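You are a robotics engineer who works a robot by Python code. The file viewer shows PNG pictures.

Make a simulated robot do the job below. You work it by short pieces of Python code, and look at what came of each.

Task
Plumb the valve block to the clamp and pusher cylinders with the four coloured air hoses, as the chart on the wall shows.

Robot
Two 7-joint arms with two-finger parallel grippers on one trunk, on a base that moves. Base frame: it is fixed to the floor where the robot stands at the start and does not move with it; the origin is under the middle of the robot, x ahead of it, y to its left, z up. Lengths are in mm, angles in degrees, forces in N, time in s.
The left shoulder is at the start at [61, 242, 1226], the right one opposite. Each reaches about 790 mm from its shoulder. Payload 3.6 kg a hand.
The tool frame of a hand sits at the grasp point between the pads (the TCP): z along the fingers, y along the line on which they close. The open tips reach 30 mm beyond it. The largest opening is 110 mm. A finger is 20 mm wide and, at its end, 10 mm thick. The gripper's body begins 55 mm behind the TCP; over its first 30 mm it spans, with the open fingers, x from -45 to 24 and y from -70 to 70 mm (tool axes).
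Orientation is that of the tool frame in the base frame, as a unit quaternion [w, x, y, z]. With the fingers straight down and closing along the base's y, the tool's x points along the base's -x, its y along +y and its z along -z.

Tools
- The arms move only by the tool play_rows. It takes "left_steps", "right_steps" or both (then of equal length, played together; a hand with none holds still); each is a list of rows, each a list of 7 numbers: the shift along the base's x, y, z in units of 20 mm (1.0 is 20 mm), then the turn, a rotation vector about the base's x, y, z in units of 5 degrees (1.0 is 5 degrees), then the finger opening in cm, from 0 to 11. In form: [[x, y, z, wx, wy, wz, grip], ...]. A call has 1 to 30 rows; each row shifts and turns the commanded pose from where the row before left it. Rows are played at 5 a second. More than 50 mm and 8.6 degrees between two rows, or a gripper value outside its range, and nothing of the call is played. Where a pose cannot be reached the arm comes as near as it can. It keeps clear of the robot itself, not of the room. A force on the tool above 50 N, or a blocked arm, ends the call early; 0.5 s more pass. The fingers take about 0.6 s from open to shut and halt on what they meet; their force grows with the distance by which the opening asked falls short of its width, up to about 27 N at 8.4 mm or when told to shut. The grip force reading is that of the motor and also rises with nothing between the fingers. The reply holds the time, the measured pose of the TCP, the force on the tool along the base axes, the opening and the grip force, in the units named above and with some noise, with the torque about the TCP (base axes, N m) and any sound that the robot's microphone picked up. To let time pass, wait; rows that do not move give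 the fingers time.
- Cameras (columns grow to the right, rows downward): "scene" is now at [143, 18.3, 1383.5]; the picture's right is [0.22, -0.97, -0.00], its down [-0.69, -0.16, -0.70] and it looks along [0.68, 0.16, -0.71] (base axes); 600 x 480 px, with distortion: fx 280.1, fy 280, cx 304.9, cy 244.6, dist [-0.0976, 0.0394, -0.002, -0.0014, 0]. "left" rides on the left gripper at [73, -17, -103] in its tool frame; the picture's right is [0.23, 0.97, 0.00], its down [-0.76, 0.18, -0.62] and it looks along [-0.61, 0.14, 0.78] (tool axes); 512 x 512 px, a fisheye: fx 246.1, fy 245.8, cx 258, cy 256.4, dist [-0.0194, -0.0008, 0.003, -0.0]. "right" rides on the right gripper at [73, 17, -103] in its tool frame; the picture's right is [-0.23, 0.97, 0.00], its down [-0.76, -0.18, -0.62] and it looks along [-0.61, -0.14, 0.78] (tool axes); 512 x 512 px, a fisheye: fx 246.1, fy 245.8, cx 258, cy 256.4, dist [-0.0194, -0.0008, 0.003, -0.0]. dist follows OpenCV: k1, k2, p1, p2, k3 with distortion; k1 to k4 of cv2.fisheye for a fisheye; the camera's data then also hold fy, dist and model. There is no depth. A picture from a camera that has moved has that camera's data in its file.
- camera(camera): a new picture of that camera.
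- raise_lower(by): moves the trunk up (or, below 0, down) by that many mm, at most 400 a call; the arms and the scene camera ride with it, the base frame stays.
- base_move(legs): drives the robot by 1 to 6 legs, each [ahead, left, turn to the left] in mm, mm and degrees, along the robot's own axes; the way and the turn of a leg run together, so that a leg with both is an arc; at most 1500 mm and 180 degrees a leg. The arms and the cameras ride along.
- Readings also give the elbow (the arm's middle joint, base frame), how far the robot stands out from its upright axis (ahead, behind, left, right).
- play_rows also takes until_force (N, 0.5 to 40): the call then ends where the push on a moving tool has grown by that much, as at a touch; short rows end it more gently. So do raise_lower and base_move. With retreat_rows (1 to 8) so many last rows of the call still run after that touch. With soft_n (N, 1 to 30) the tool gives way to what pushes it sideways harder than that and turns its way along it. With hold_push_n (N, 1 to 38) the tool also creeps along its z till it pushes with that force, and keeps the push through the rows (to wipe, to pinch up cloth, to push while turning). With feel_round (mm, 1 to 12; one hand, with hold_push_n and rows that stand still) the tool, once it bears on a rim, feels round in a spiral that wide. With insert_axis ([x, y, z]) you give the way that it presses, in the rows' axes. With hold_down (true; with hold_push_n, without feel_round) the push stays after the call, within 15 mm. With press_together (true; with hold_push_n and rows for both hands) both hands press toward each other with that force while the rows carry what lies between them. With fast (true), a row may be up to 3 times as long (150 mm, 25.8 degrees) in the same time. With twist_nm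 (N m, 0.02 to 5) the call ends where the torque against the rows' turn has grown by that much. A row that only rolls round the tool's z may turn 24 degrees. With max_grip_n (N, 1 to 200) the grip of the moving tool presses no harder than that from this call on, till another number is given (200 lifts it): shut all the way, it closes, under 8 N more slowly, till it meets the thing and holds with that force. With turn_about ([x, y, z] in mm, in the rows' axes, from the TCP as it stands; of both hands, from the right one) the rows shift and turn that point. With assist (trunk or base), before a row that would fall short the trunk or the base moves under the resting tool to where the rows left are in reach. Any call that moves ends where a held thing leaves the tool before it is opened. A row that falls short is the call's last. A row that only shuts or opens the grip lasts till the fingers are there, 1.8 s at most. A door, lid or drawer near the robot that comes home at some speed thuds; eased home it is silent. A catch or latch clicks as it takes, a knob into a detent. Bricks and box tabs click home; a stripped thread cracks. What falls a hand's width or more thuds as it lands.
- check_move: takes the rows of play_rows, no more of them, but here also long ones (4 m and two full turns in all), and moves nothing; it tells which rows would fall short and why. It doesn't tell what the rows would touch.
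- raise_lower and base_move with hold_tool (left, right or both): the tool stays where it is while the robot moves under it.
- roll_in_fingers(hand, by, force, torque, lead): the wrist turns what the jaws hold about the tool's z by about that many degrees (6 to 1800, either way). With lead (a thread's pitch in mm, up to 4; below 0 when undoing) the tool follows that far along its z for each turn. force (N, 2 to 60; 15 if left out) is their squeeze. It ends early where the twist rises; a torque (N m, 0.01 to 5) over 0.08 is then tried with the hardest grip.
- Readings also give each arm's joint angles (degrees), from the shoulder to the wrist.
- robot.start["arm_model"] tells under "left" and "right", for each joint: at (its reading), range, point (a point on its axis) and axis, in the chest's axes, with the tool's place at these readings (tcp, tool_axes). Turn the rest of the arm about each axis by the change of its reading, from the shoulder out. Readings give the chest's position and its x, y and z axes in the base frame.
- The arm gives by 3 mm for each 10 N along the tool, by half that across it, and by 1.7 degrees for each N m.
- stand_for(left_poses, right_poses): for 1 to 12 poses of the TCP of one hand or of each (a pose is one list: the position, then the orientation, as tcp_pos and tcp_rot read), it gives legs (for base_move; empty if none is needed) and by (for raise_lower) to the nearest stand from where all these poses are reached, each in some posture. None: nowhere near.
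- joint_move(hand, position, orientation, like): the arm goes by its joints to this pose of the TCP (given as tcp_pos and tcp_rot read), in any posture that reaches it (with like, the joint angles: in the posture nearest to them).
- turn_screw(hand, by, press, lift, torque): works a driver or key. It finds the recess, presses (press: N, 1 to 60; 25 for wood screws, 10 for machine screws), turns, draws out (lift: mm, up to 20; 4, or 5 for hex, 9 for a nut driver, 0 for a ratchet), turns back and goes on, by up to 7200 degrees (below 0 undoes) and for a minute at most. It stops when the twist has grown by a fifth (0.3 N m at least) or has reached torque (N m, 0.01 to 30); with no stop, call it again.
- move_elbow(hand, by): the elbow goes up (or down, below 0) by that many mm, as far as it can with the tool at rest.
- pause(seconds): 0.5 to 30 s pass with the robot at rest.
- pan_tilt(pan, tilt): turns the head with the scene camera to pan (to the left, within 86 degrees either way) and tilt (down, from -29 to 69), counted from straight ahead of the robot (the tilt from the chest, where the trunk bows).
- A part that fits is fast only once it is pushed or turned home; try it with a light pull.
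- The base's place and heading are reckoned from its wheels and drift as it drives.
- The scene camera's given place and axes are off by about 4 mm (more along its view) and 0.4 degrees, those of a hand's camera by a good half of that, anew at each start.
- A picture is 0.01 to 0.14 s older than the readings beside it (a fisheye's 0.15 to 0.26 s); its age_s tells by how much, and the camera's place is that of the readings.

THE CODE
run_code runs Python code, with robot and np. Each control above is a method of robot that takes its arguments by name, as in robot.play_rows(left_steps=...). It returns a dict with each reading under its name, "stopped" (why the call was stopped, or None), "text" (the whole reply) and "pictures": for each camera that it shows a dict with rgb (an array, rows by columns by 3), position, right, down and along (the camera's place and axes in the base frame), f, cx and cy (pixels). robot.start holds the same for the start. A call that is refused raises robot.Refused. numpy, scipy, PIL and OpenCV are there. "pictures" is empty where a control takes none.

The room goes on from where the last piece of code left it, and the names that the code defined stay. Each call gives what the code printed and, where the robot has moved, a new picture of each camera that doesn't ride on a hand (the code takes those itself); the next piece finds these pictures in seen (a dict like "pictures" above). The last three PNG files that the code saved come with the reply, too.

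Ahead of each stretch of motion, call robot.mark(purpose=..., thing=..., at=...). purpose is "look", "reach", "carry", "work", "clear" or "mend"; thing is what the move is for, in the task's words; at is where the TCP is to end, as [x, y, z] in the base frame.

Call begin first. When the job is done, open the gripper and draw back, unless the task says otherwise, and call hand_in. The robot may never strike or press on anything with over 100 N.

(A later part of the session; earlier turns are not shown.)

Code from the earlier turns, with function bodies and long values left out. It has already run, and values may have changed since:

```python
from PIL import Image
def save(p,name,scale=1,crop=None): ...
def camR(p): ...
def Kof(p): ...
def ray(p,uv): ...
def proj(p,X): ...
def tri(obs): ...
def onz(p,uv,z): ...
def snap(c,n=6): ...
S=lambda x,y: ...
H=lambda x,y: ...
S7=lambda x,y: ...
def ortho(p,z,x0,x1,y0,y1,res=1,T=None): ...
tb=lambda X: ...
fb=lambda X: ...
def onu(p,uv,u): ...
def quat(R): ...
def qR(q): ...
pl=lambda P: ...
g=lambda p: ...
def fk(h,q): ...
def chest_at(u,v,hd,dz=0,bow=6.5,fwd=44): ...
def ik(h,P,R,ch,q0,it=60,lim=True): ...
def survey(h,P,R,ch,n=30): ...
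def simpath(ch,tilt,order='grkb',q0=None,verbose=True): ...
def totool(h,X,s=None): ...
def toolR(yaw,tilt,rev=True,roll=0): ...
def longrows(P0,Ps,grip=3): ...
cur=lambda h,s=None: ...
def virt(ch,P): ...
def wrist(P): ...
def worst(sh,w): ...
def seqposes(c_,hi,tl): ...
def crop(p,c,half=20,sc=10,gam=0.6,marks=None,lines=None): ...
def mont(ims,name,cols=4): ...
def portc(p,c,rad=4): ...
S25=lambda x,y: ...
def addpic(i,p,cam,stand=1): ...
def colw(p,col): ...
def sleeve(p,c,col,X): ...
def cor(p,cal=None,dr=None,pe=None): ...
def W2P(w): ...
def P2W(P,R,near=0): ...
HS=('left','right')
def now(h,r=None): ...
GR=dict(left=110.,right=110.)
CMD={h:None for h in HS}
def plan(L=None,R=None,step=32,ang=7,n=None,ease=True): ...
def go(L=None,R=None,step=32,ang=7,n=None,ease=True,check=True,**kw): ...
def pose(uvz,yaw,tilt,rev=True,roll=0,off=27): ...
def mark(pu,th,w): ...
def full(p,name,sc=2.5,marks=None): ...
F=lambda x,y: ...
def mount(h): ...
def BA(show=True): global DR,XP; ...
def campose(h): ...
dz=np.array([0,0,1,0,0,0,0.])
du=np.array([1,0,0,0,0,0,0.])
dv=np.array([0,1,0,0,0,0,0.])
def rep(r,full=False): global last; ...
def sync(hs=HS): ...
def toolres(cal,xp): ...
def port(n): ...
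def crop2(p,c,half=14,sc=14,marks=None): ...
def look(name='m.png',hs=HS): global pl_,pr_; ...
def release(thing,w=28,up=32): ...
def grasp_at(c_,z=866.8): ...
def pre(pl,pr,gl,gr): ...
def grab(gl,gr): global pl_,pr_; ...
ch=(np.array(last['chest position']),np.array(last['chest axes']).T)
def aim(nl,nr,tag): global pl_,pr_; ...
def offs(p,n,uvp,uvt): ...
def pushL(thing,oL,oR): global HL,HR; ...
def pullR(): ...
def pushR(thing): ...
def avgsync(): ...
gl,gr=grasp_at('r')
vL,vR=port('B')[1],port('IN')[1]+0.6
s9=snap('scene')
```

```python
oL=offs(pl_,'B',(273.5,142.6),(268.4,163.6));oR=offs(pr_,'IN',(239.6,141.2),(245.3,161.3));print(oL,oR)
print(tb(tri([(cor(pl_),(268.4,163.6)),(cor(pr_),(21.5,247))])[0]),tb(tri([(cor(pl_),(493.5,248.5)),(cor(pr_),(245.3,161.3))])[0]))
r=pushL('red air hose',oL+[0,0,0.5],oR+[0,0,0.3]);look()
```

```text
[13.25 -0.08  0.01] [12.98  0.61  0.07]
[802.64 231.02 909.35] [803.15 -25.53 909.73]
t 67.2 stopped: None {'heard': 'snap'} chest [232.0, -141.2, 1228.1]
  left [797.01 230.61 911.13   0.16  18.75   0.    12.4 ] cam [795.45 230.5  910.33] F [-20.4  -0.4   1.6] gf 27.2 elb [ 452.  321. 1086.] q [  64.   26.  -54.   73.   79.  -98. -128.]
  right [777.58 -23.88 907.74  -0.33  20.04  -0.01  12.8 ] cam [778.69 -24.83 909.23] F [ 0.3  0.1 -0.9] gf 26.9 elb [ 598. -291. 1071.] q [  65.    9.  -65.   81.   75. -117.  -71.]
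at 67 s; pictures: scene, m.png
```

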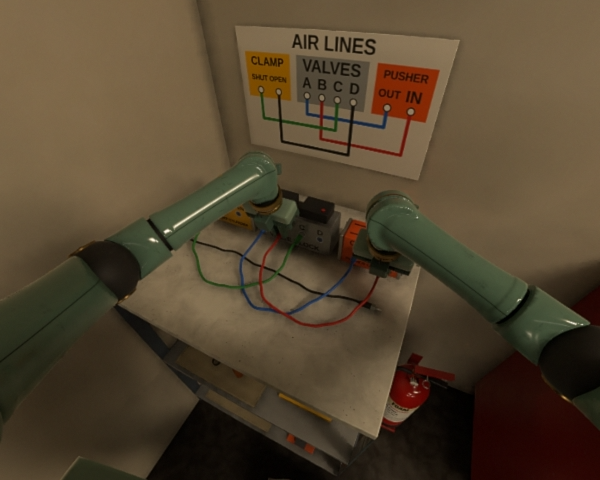

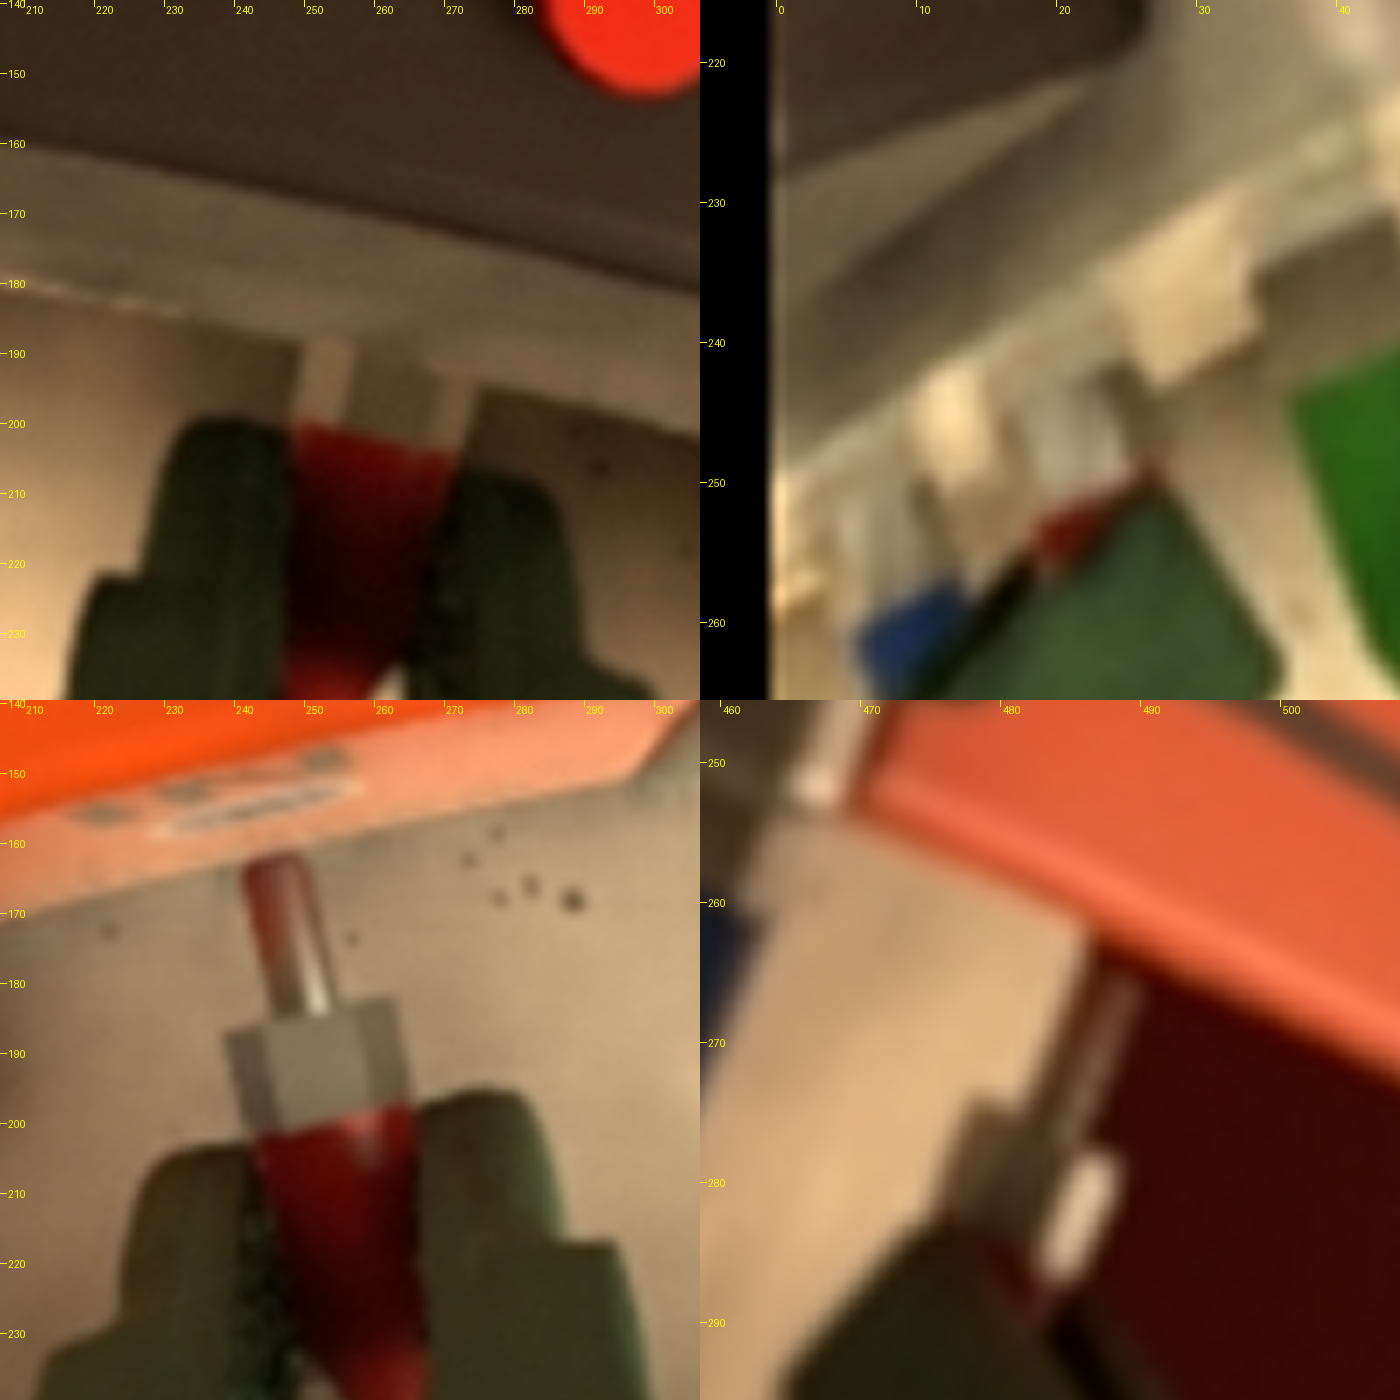

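```python
def pushR(thing):
    go([HL-1.0*du],None,n=3,ease=False)
    mark('work',thing,HR)
    return go(None,[HR+6.5*du],n=9,ease=False,until_force=28)
def pullboth(r):
    if r['stopped']: avgsync();go([CMD['left']-5*du],[CMD['right']-5.5*du],n=3,ease=False)
    else: go([HL-4*du],[HR-4.5*du],n=3,ease=False)
HR[1]+=0.3
r=pushR('red air hose')
if 'snap' in str(r.get('heard')): pullboth(r)
look()
s9=snap('scene');addpic('s12',s9,'scene');Image.fromarray(ortho(g(cor(s9)),866,480,830,-130,560,0.45,fb)).save('o.png')
```

```text
t 68.1 stopped: None {} chest [235.0, -142.4, 1228.7]
  left [797.   230.65 911.02   0.12  19.94  -0.1   12.4 ] cam [795.05 229.31 909.7 ] F [ 2.   0.5 -1.4] gf 27.2 elb [ 448.  323. 1084.] q [  64.   28.  -54.   75.   78.  -97. -127.]
  right [782.27 -25.73 908.14  -0.33  20.04  -0.01  12.8 ] cam [780.03 -24.74 907.57] F [ 0.4 -0.2 -0.1] gf 27.1 elb [ 598. -291. 1071.] q [  65.    9.  -65.   81.   75. -117.  -71.]
t 70.2 stopped: None {'heard': 'snap'} chest [232.3, -141.9, 1227.6]
  left [795.58 230.9  911.37   0.26  20.27   0.03  12.4 ] cam [795.43 230.94 910.39] F [ 8.2  1.2 -3.2] gf 26.9 elb [ 449.  322. 1084.] q [  64.   27.  -54.   75.   78.  -96. -127.]
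  right [795.53 -25.08 908.59  -0.22  19.13  -0.13  12.8 ] cam [795.64 -23.64 908.5 ] F [-20.6  -6.8   4.7] gf 27.0 elb [ 601. -282. 1080.] q [  66.    8.  -64.   75.   75. -114.  -75.]
t 71.1 stopped: None {} chest [236.3, -143.3, 1227.8]
  left [795.46 230.95 911.22   0.1   20.53  -0.15  12.4 ] cam [795.59 230.44 909.84] F [ 9.3 -0.5  0.2] gf 27.1 elb [ 444.  331. 1081.] q [  63.   28.  -54.   76.   78.  -96. -127.]
  right [795.71 -23.5  909.67  -0.19  20.26   0.11  12.8 ] cam [796.8  -23.47 909.5 ] F [4.4 2.  3.2] gf 27.5 elb [ 601. -287. 1077.] q [  66.    9.  -64.   78.   74. -114.  -74.]
at 71 s; pictures: scene, m.png, o.png
```

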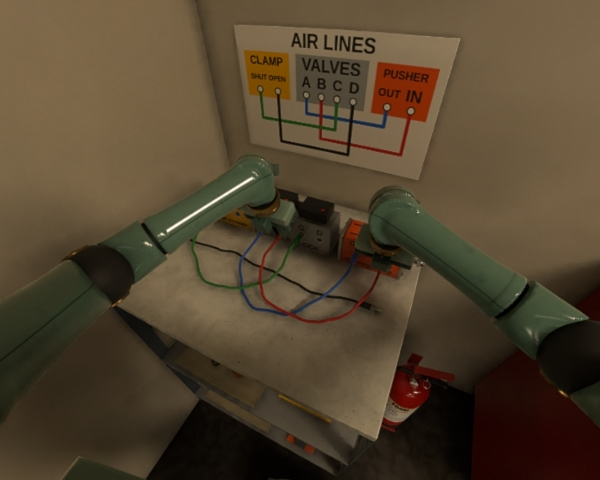

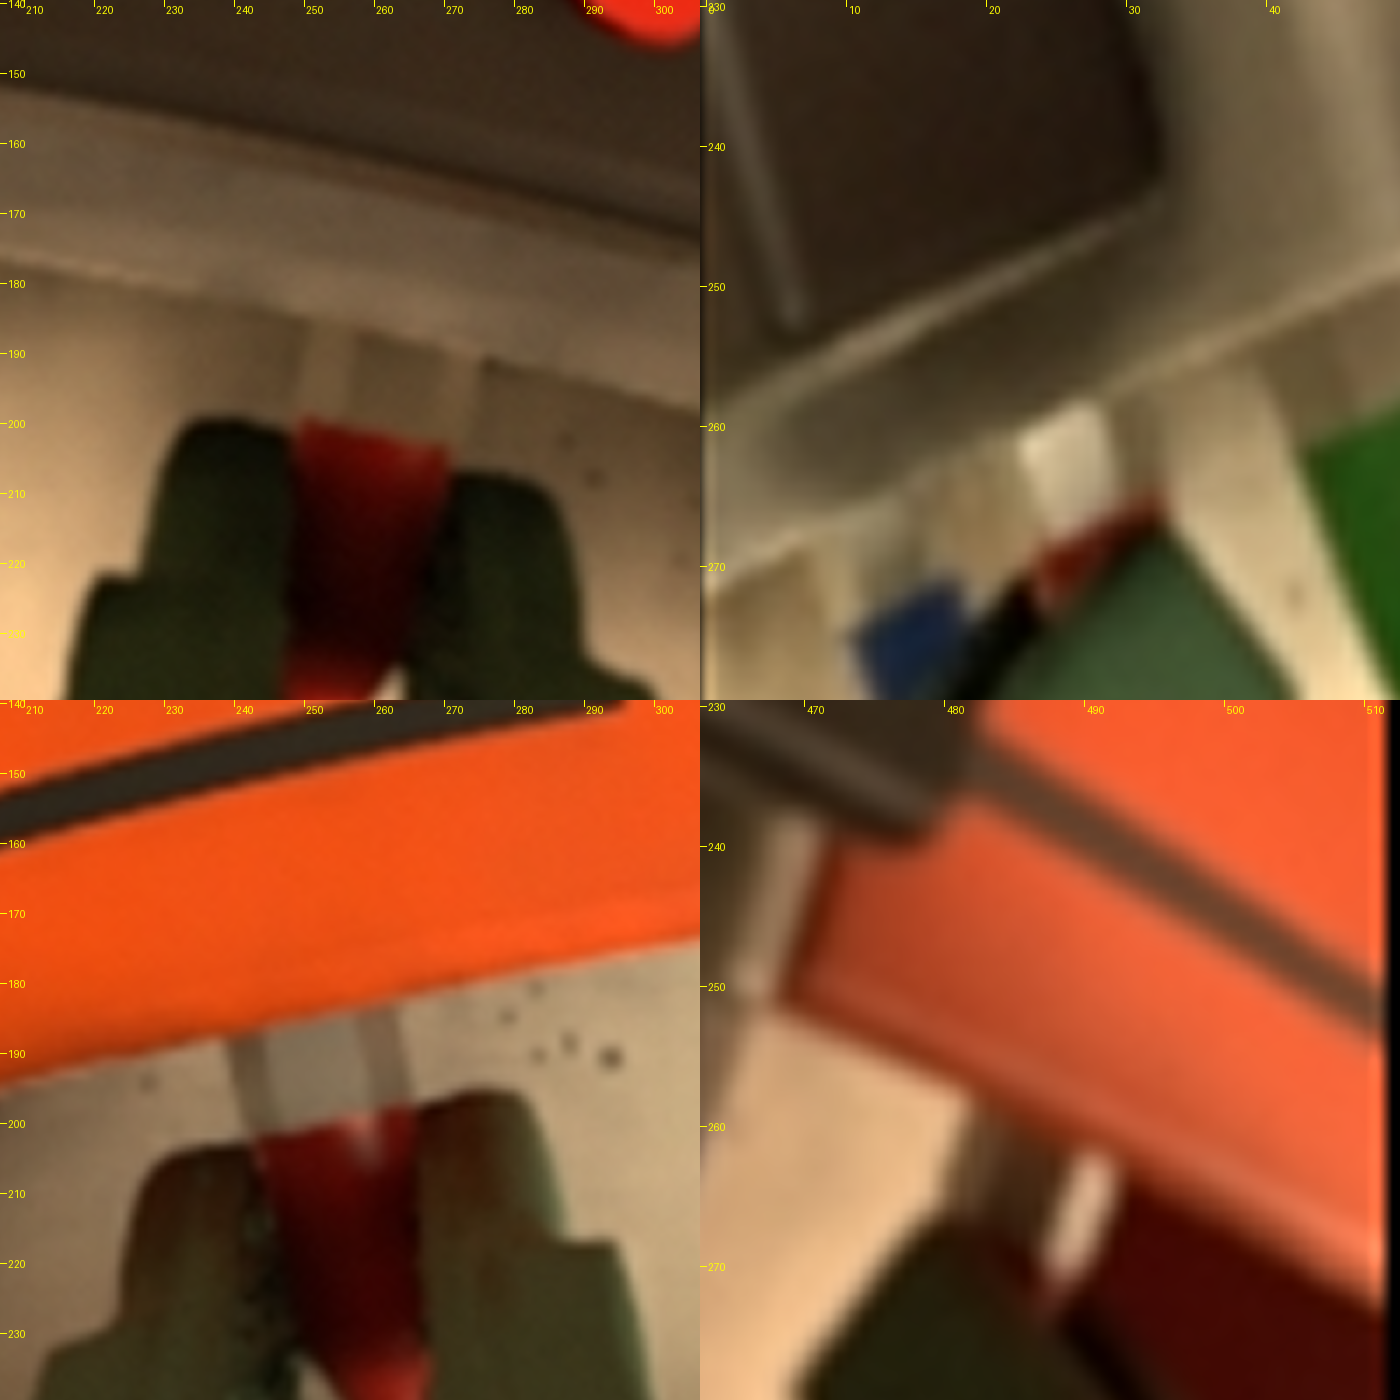

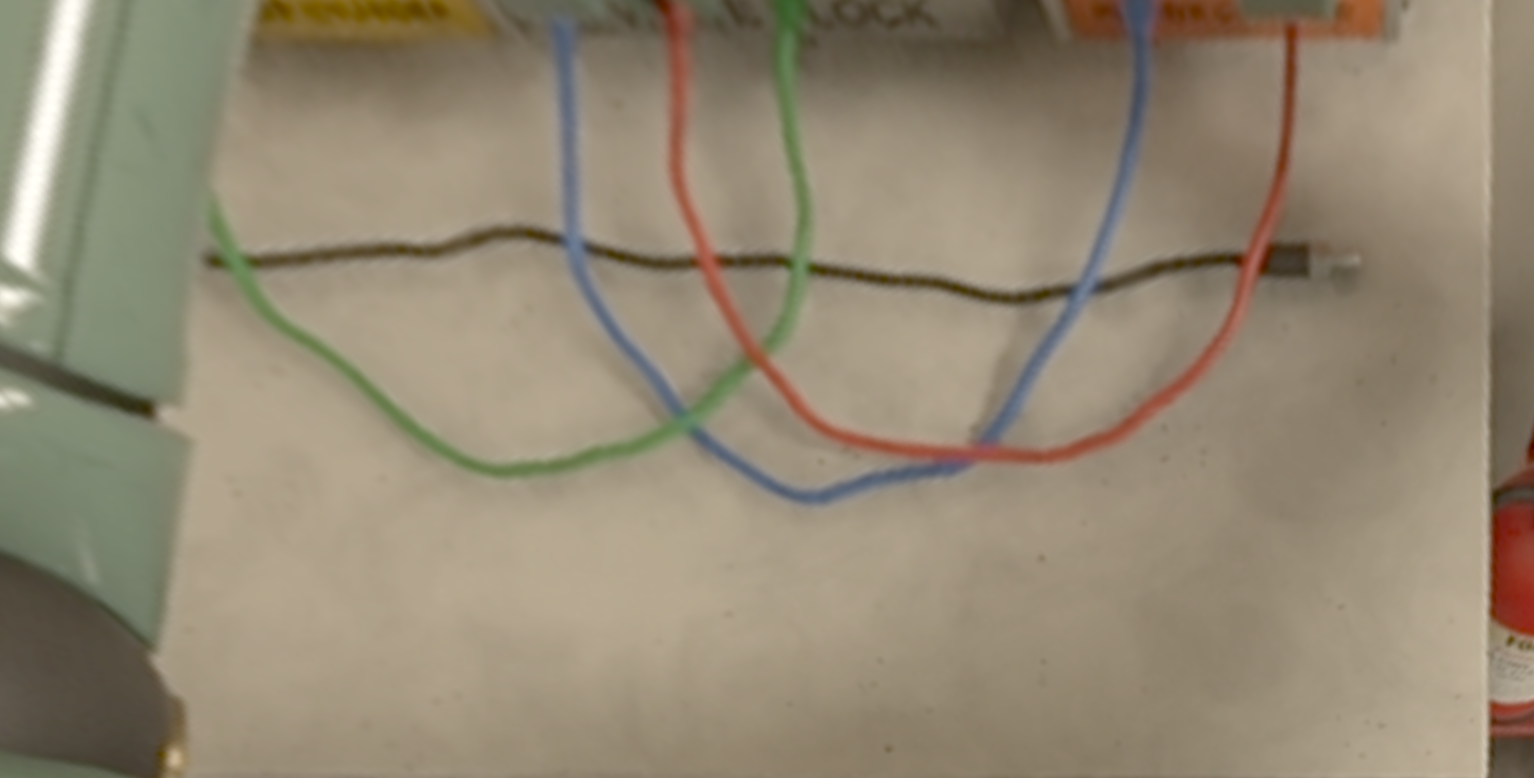

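```python
release('red air hose',w=26)
avgsync()
gl,gr=grasp_at('k');gl[6]=gr[6]=26
mark('reach','black air hose',gl)
go([[745,370,965,45,20,0,26],gl+66*dz-4*dv,gl+22*dz],[[745,-45,960,-45,20,0,26],gr+62*dz-38*dv,gr+12*dz-36*dv],step=36,ang=7.5)
l7=snap('left');r7=snap('right');addpic('l13',l7,'left');addpic('r13',r7,'right')
pre(l7,r7,gl,gr);crop2(r7,(257,230),110,5,[proj(cor(r7),fb((gr[0],gr[1]-k,866.8))) for k in (-9,0,11,34)]).save('r.png')
```

```text
t 73.7 stopped: None {} chest [234.1, -141.4, 1228.2]
  left [780.33 231.41 942.33   0.14  20.04   0.02  26.6 ] cam [780.97 230.08 941.65] F [-0.2  0.1  0.4] gf 0.0 elb [ 444.  338. 1097.] q [  65.   31.  -53.   82.   83. -103. -121.]
  right [781.02 -24.39 940.82  -0.01  19.95  -0.19  25.7 ] cam [780.3  -23.53 941.46] F [-0.3  0.3 -0.3] gf 0.1 elb [ 608. -288. 1086.] q [  68.    9.  -64.   83.   81. -122.  -67.]
t 77.7 stopped: None {} chest [234.0, -141.2, 1228.5]
  left [712.45 491.65 888.35  89.79  20.15   0.05  26.6 ] cam [712.86 490.4  888.68] F [ 0.4  1.2 -0.2] gf 0.1 elb [ 430.  365. 1114.] q [  68.   37.  -54.   50.   74. -105.  -62.]
  right [712.64 -56.07 880.15 -90.23  20.1    0.38  25.7 ] cam [712.96 -54.55 880.54] F [-0.1  0.5  0.9] gf 0.0 elb [ 616. -253. 1127.] q [  77.    4.  -87.   67.  113. -130.   32.]
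at 78 s; pictures: scene, m.png, r.png
```

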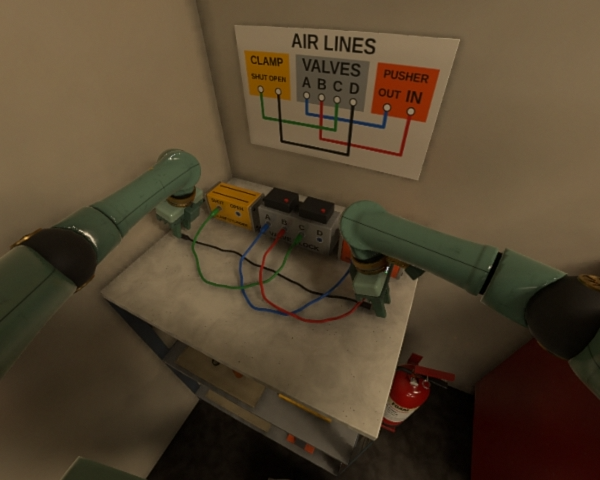

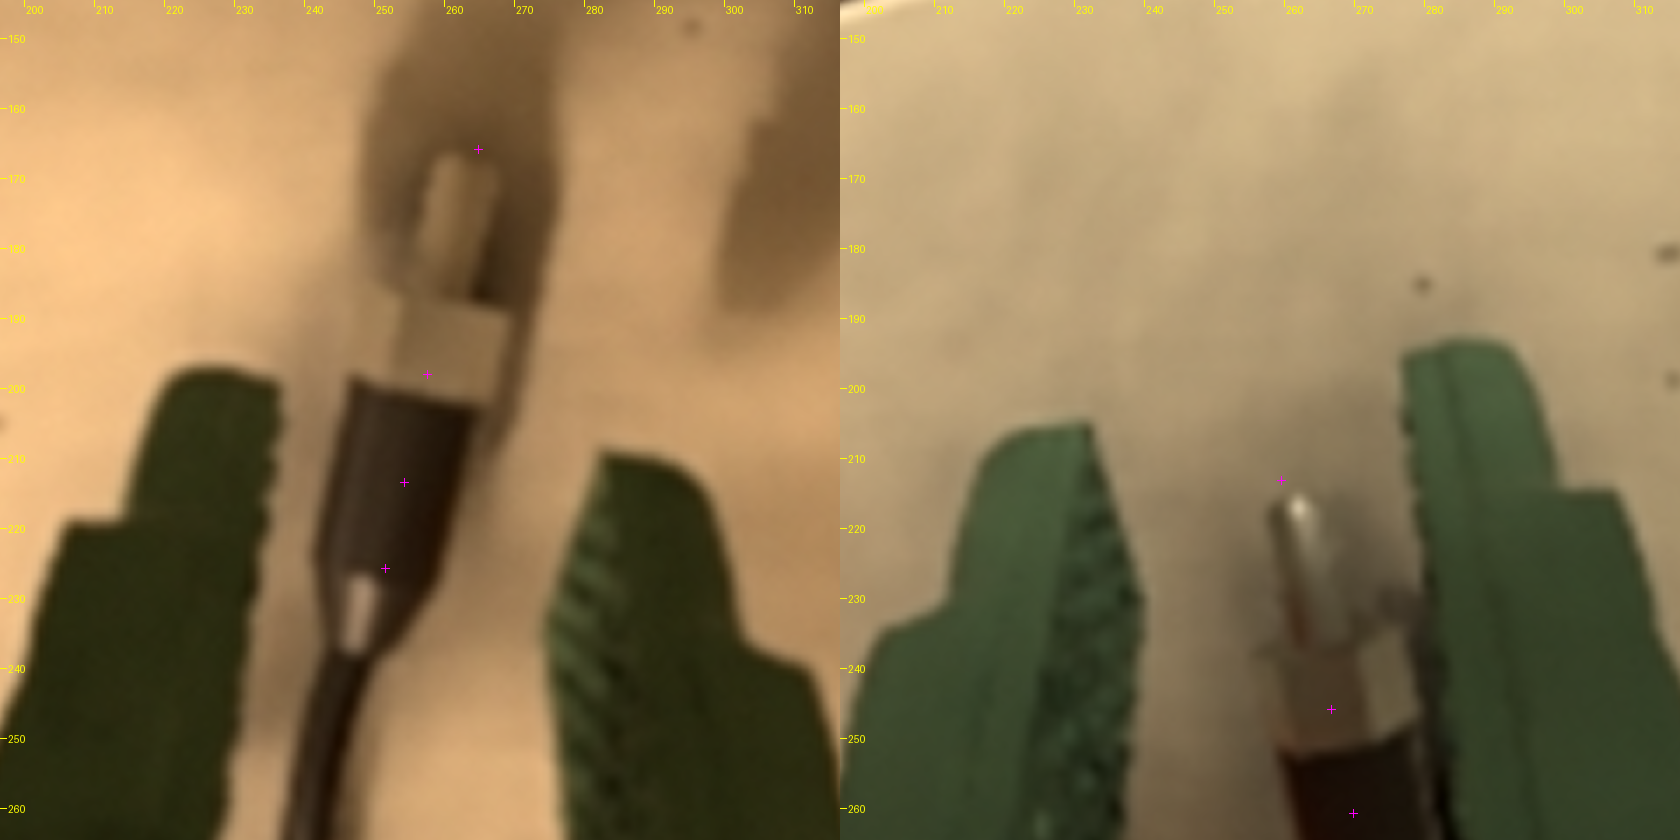

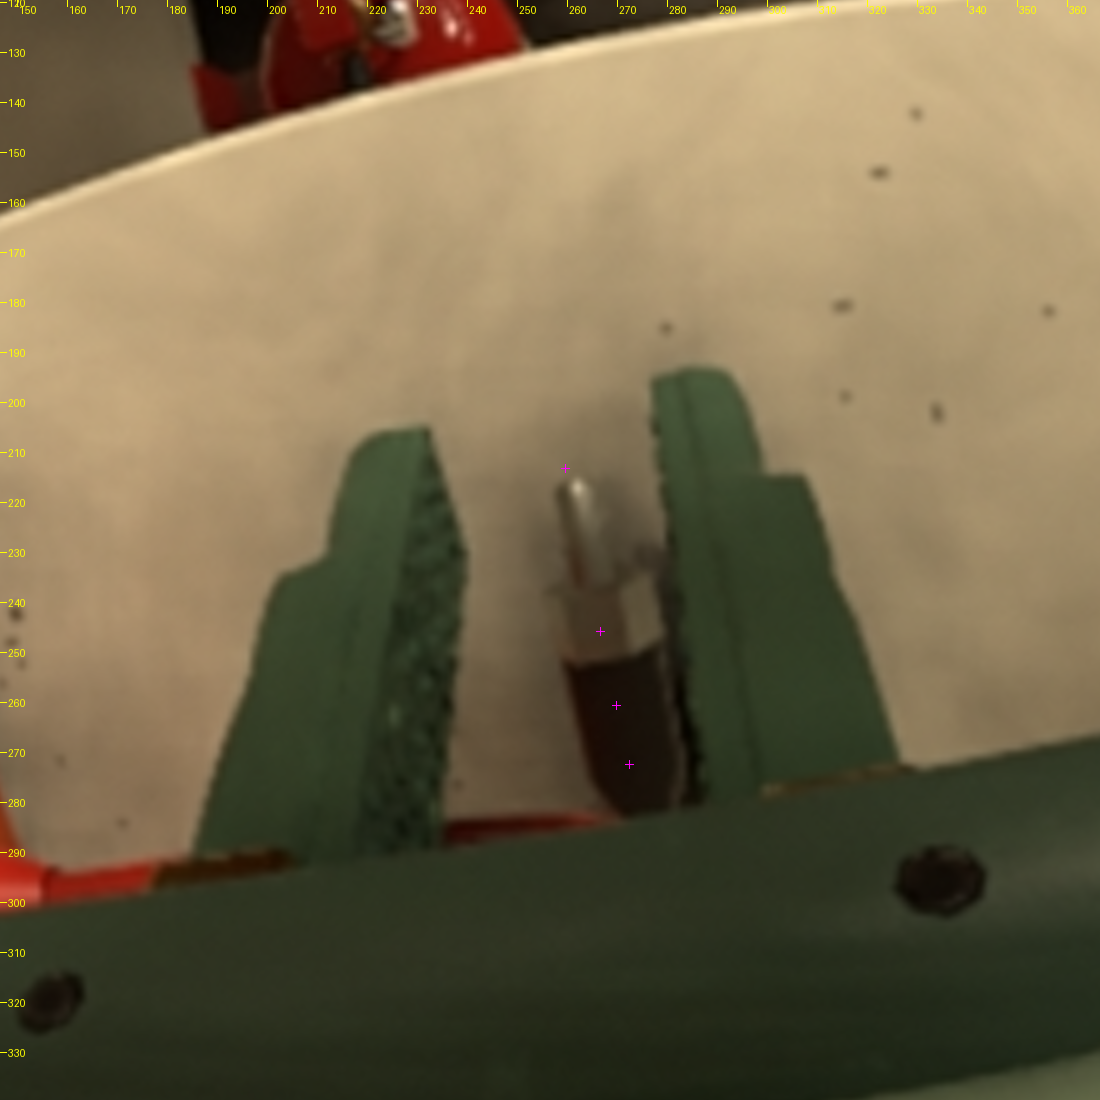

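```python
avgsync()
GL=gl-1.0*du-1.0*dv+0.5*dz;GRr=gr-1.0*du+0.8*dv+0.6*dz
go([GL+12*dz,GL],[GRr+2.5*dz-26*dv,GRr],n=8,until_force=7)
l7=snap('left');r7=snap('right');addpic('l14',l7,'left');addpic('r14',r7,'right')
pre(l7,r7,gl,gr);crop2(r7,(217,240),120,5).save('r.png')
```

```text
t 80.0 stopped: stopped in row 8 (right hand): the force on the tool changed by as much as was asked; the commanded pose now lies on the row's line, as far along as the tool got {} chest [233.9, -141.1, 1228.5]
  left [712.24 490.1  868.69  90.33  19.76  -0.17  26.6 ] cam [712.54 490.7  869.62] F [-0.  -0.7  0.3] gf 0.1 elb [ 429.  360. 1112.] q [  67.   36.  -54.   48.   73. -101.  -63.]
  right [710.47 -25.87 866.31 -90.46  19.88  -0.43  25.6 ] cam [711.16 -25.08 866.39] F [-1.4  0.5  2.4] gf 0.1 elb [ 605. -217. 1119.] q [  76.   -3.  -86.   57.  110. -127.   28.]
at 80 s; pictures: scene, m.png, r.png
```

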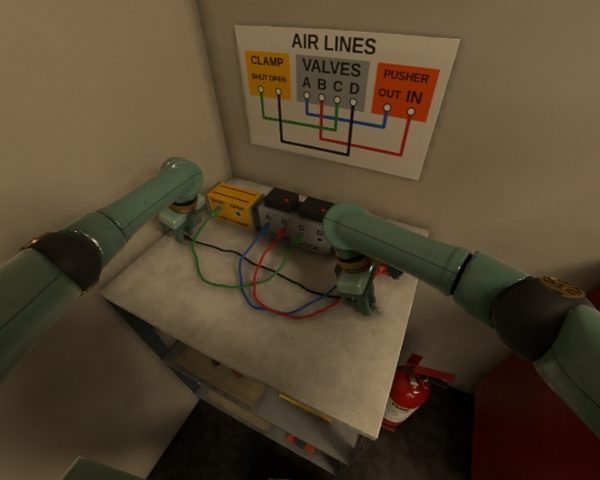

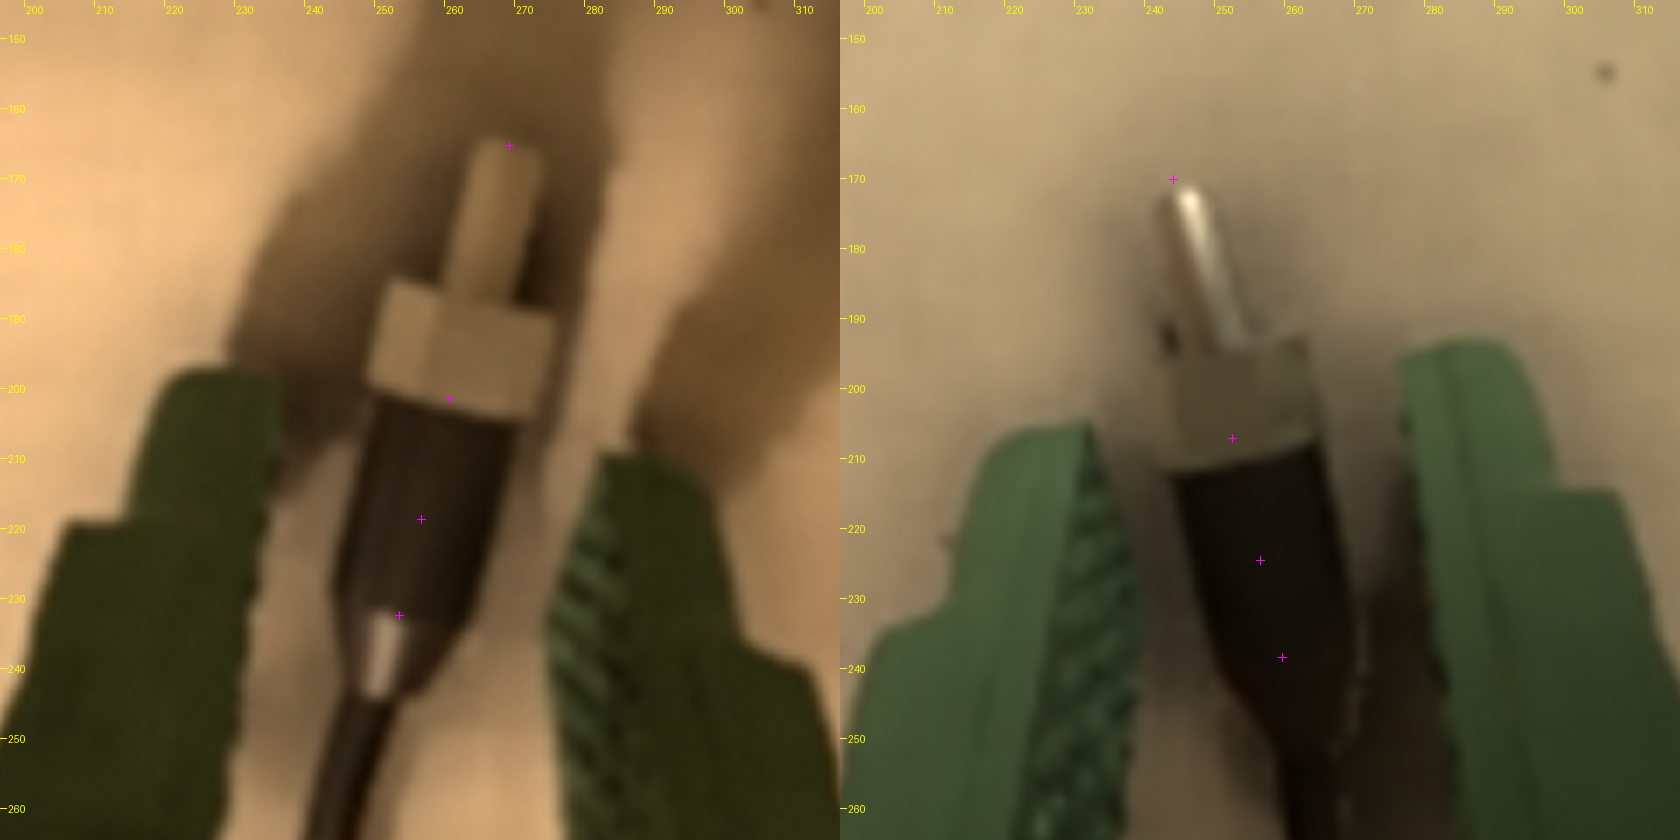

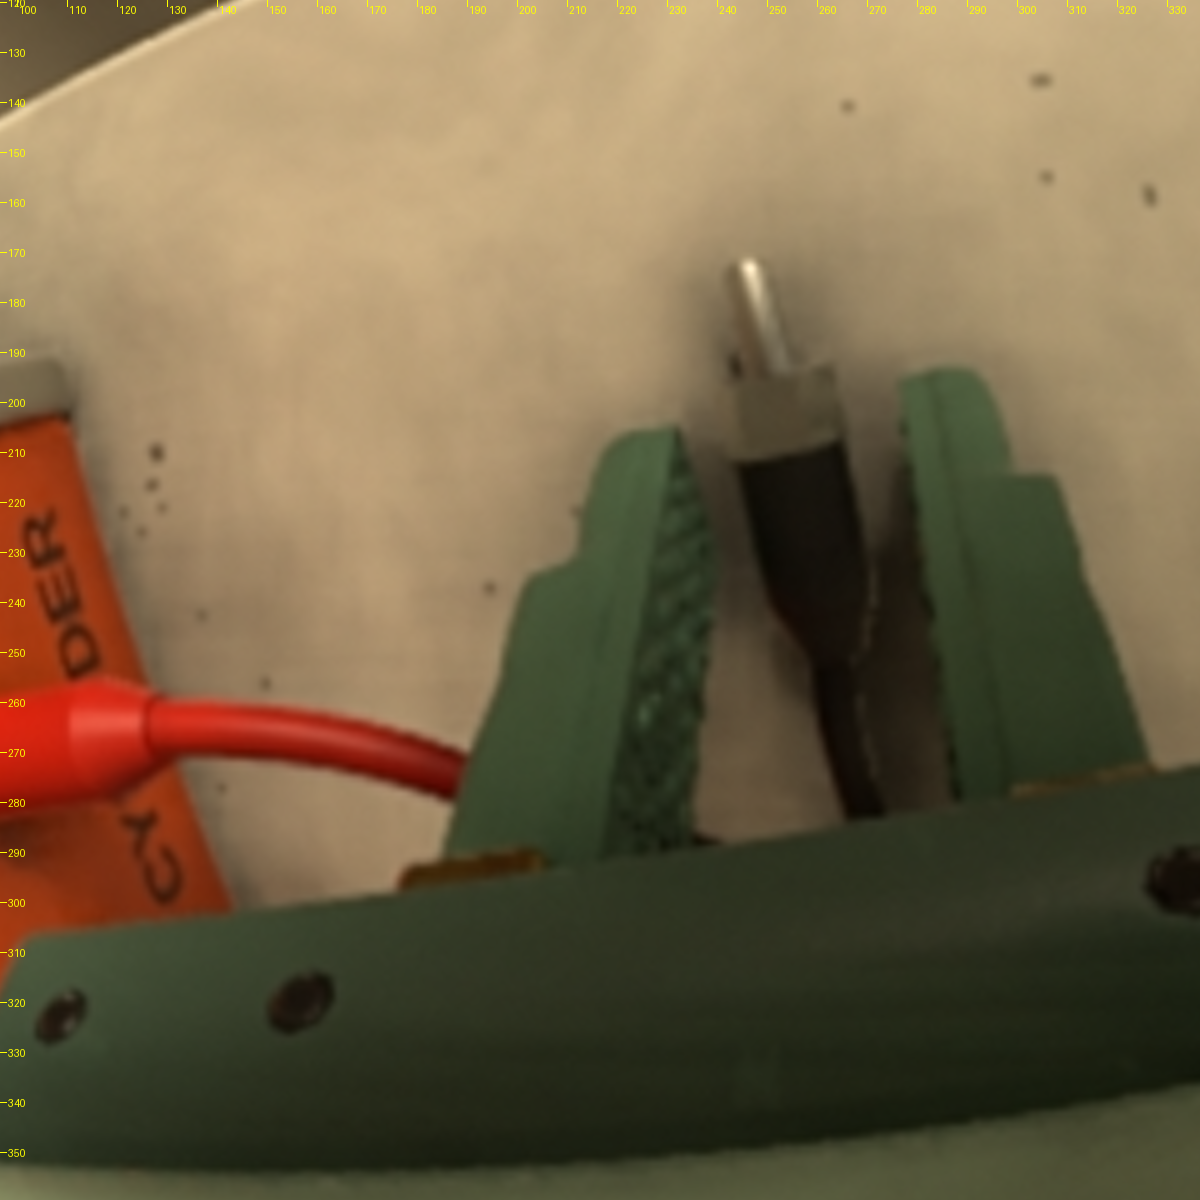

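```python
avgsync()
a=CMD['left']-1.8*dz-0.5*dv;b=CMD['right']+6*dv+0.8*dz
rows,end=plan([CMD['left']-0.5*dz,a],[CMD['right']+1.4*dz+1*dv,b],n=3,ease=False)
rows={k:v+[[0,0,0,0,0,0,0]] for k,v in rows.items()}
r=robot.play_rows(**rows);CMD.update(end);GR.update(left=0.,right=0.);rep(r)
for h in HS: CMD[h][6]=0
pl_=snap('left',4);pr_=snap('right',4)
mont([crop2(pl_,(257,205),60,7),crop2(pr_,(257,205),60,7)],'m.png')
```

```text
t 81.4 stopped: None {} chest [234.1, -141.6, 1228.5]
  left [713.55 489.01 867.28  90.16  19.69  -0.23  12.4 ] cam [712.32 488.19 867.02] F [-0.5  0.2  0. ] gf 26.5 elb [ 429.  357. 1110.] q [  67.   35.  -54.   47.   72. -101.  -64.]
  right [712.19 -21.93 867.21 -90.03  19.86  -0.34  13.8 ] cam [709.88 -21.69 867.11] F [ 0.3 -1.4  2.2] gf 26.3 elb [ 599. -211. 1118.] q [  76.   -5.  -86.   55.  109. -127.   27.]
at 81 s; pictures: scene, m.png
```

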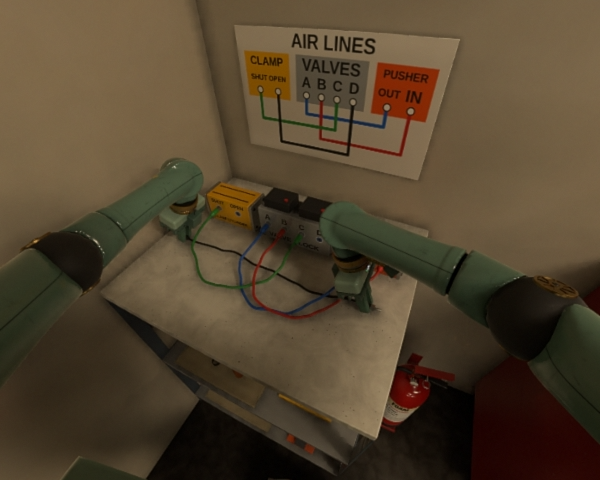

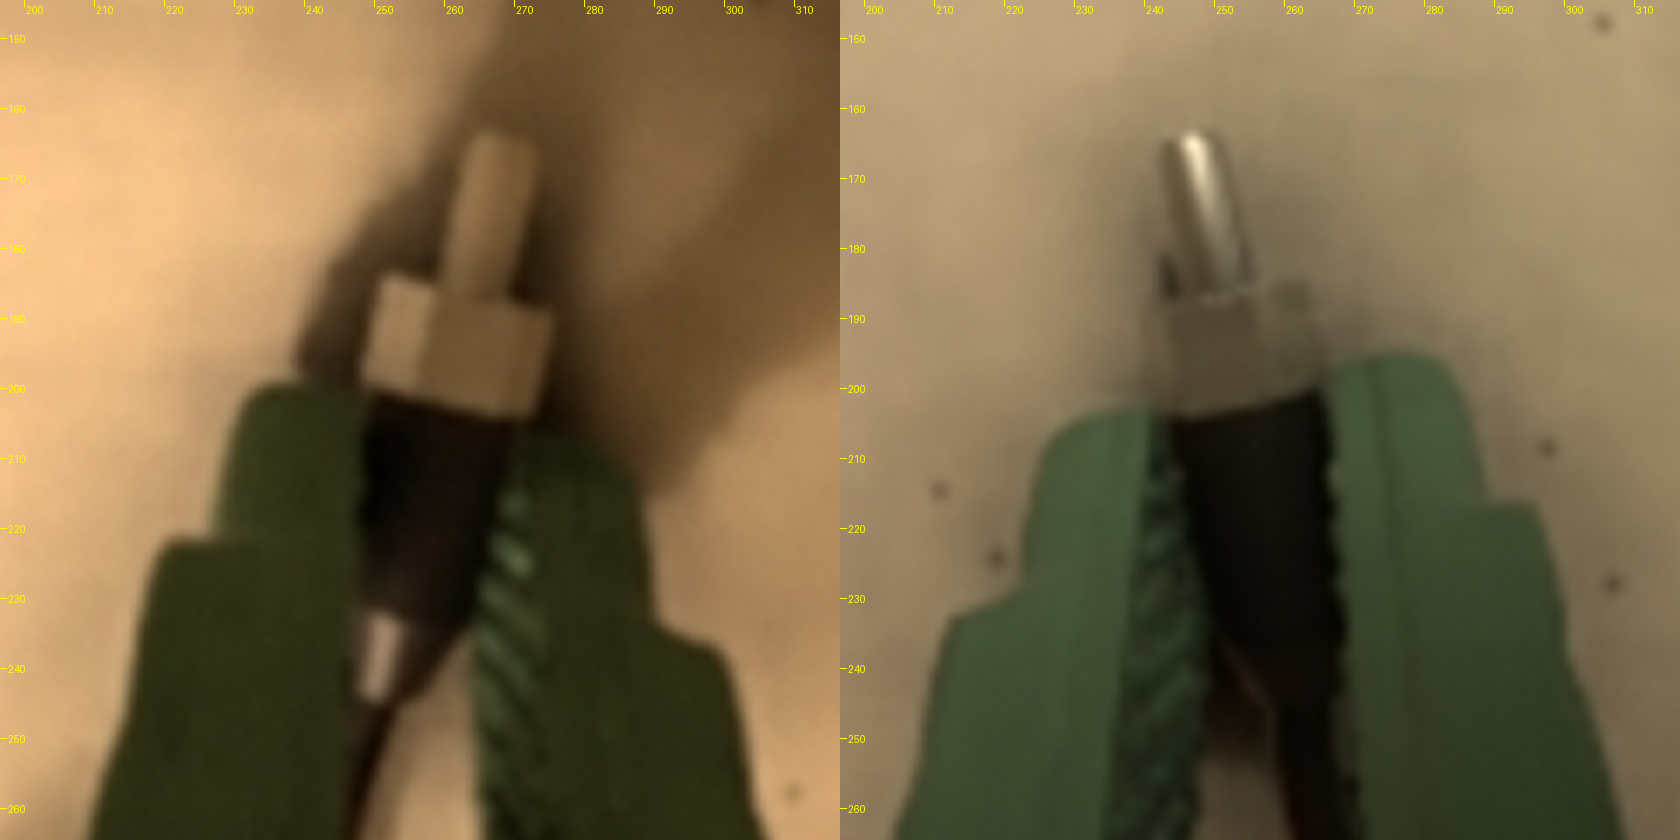

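```python
avgsync()
vL,vR=port('OPEN')[1],port('D')[1]+1
mark('carry','black air hose',[796,vL,909.5,0,20,0])
go([[700,483,874,90,20,0,0],[635,475,877,88,20,0,0],[562,472,882,86,20,0,0],[540,468,917,84,20,0,0],[548,460,970,80,20,0,0]],[[699,-28,874,-90,20,0,0],[634,-36,877,-88,20,0,0],[562,-38.5,882,-86,20,0,0],[540,-40,917,-84,20,0,0],[548,-38,970,-80,20,0,0]],step=22)
s9=snap('scene');crop(s9,(250,270),160,4).save('s.png')
```

```text
t 84.8 stopped: None {} chest [233.8, -142.7, 1229.2]
  left [548.75 460.72 971.44  80.22  20.06   0.07  12.4 ] cam [547.52 460.49 971.94] F [ 0.1  0.4 -1. ] gf 26.5 elb [ 253.  457. 1170.] q [  52.   74.  -48.  110.   99. -118.  -42.]
  right [548.76 -38.16 970.22 -80.07  19.95  -0.02  13.8 ] cam [548.26 -36.89 969.5 ] F [0.9 0.7 0.1] gf 27.2 elb [ 628. -235. 1203.] q [  92.    2.  -96.  104.  137. -131.   63.]
at 85 s; pictures: scene, s.png
```

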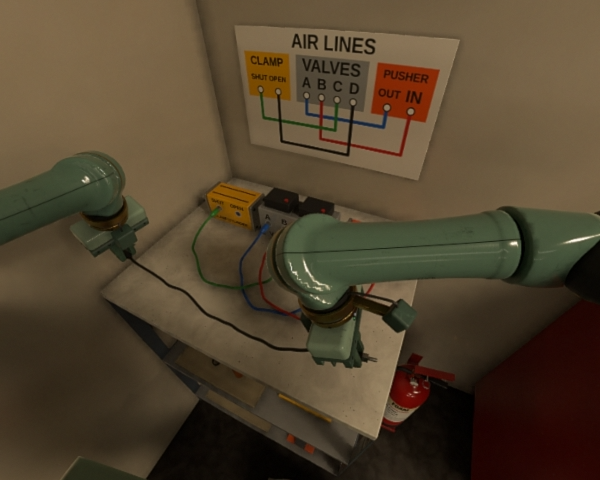

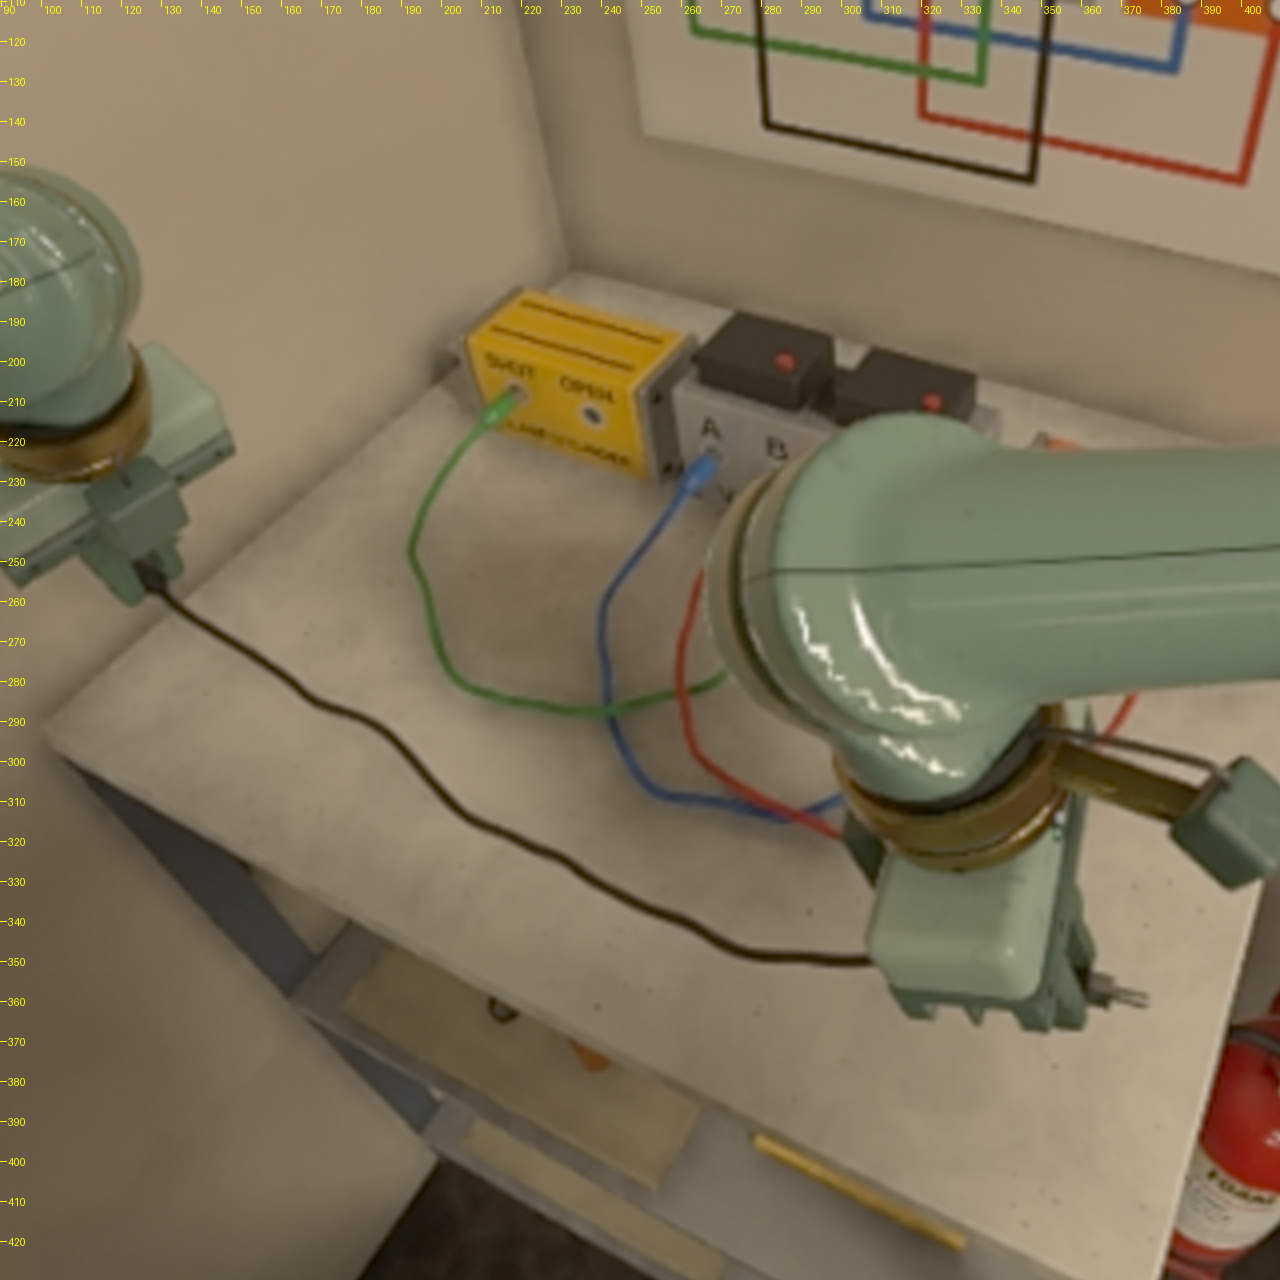

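```python
Lw=[[660,420,992,42,20,2,0],[752,vL+1,940,4,20,4,0],[768,vL,909.4,0,20,4,0]];Rw=[[660,55,992,-42,20,9,0],[752,vR-6,940,-4,20,20,0],[768,vR,909.3,0,20,20,0]]
rows,_=plan(Lw+[np.array(Lw[-1])+38*du],Rw+[np.array(Rw[-1])+38*du],step=36);c_=robot.check_move(**rows)['text'];print(c_)
for h,w,s_ in(('left',Lw[-1],1),('right',Rw[-1],-1)): print(worst(tb(ch[0]+ch[1]@[19.4,241.7*s_,0]),wrist(W2P(np.array(w)+38*du))))
assert 'every row' in c_
mark('carry','black air hose',np.array(Lw[-1])+28*du)
go(Lw,Rw,step=34)
aim('OPEN','D','15')
```

```text
every row is in reach
(np.float64(557.5733186528427), np.float64(366.9026802972243))
(np.float64(574.7030966552315), np.float64(-51.97779364742071))
t 88.5 stopped: None {} chest [233.9, -142.7, 1229.7]
  left [767.56 375.25 910.41   0.03  20.09   4.03  12.4 ] cam [766.83 374.16 908.73] F [-0.4 -0.6 -1.2] gf 26.8 elb [ 405.  367. 1090.] q [  59.   38.  -44.   71.   78.  -94. -146.]
  right [767.91 137.11 907.69  -0.25  19.91  20.27  13.8 ] cam [768.32 137.47 908.46] F [ 0.7  0.1 -0.3] gf 26.8 elb [ 588. -204. 1098.] q [ 70.  -6. -72.  60.  66. -82. -77.]
at 88 s; pictures: scene, m.png
```

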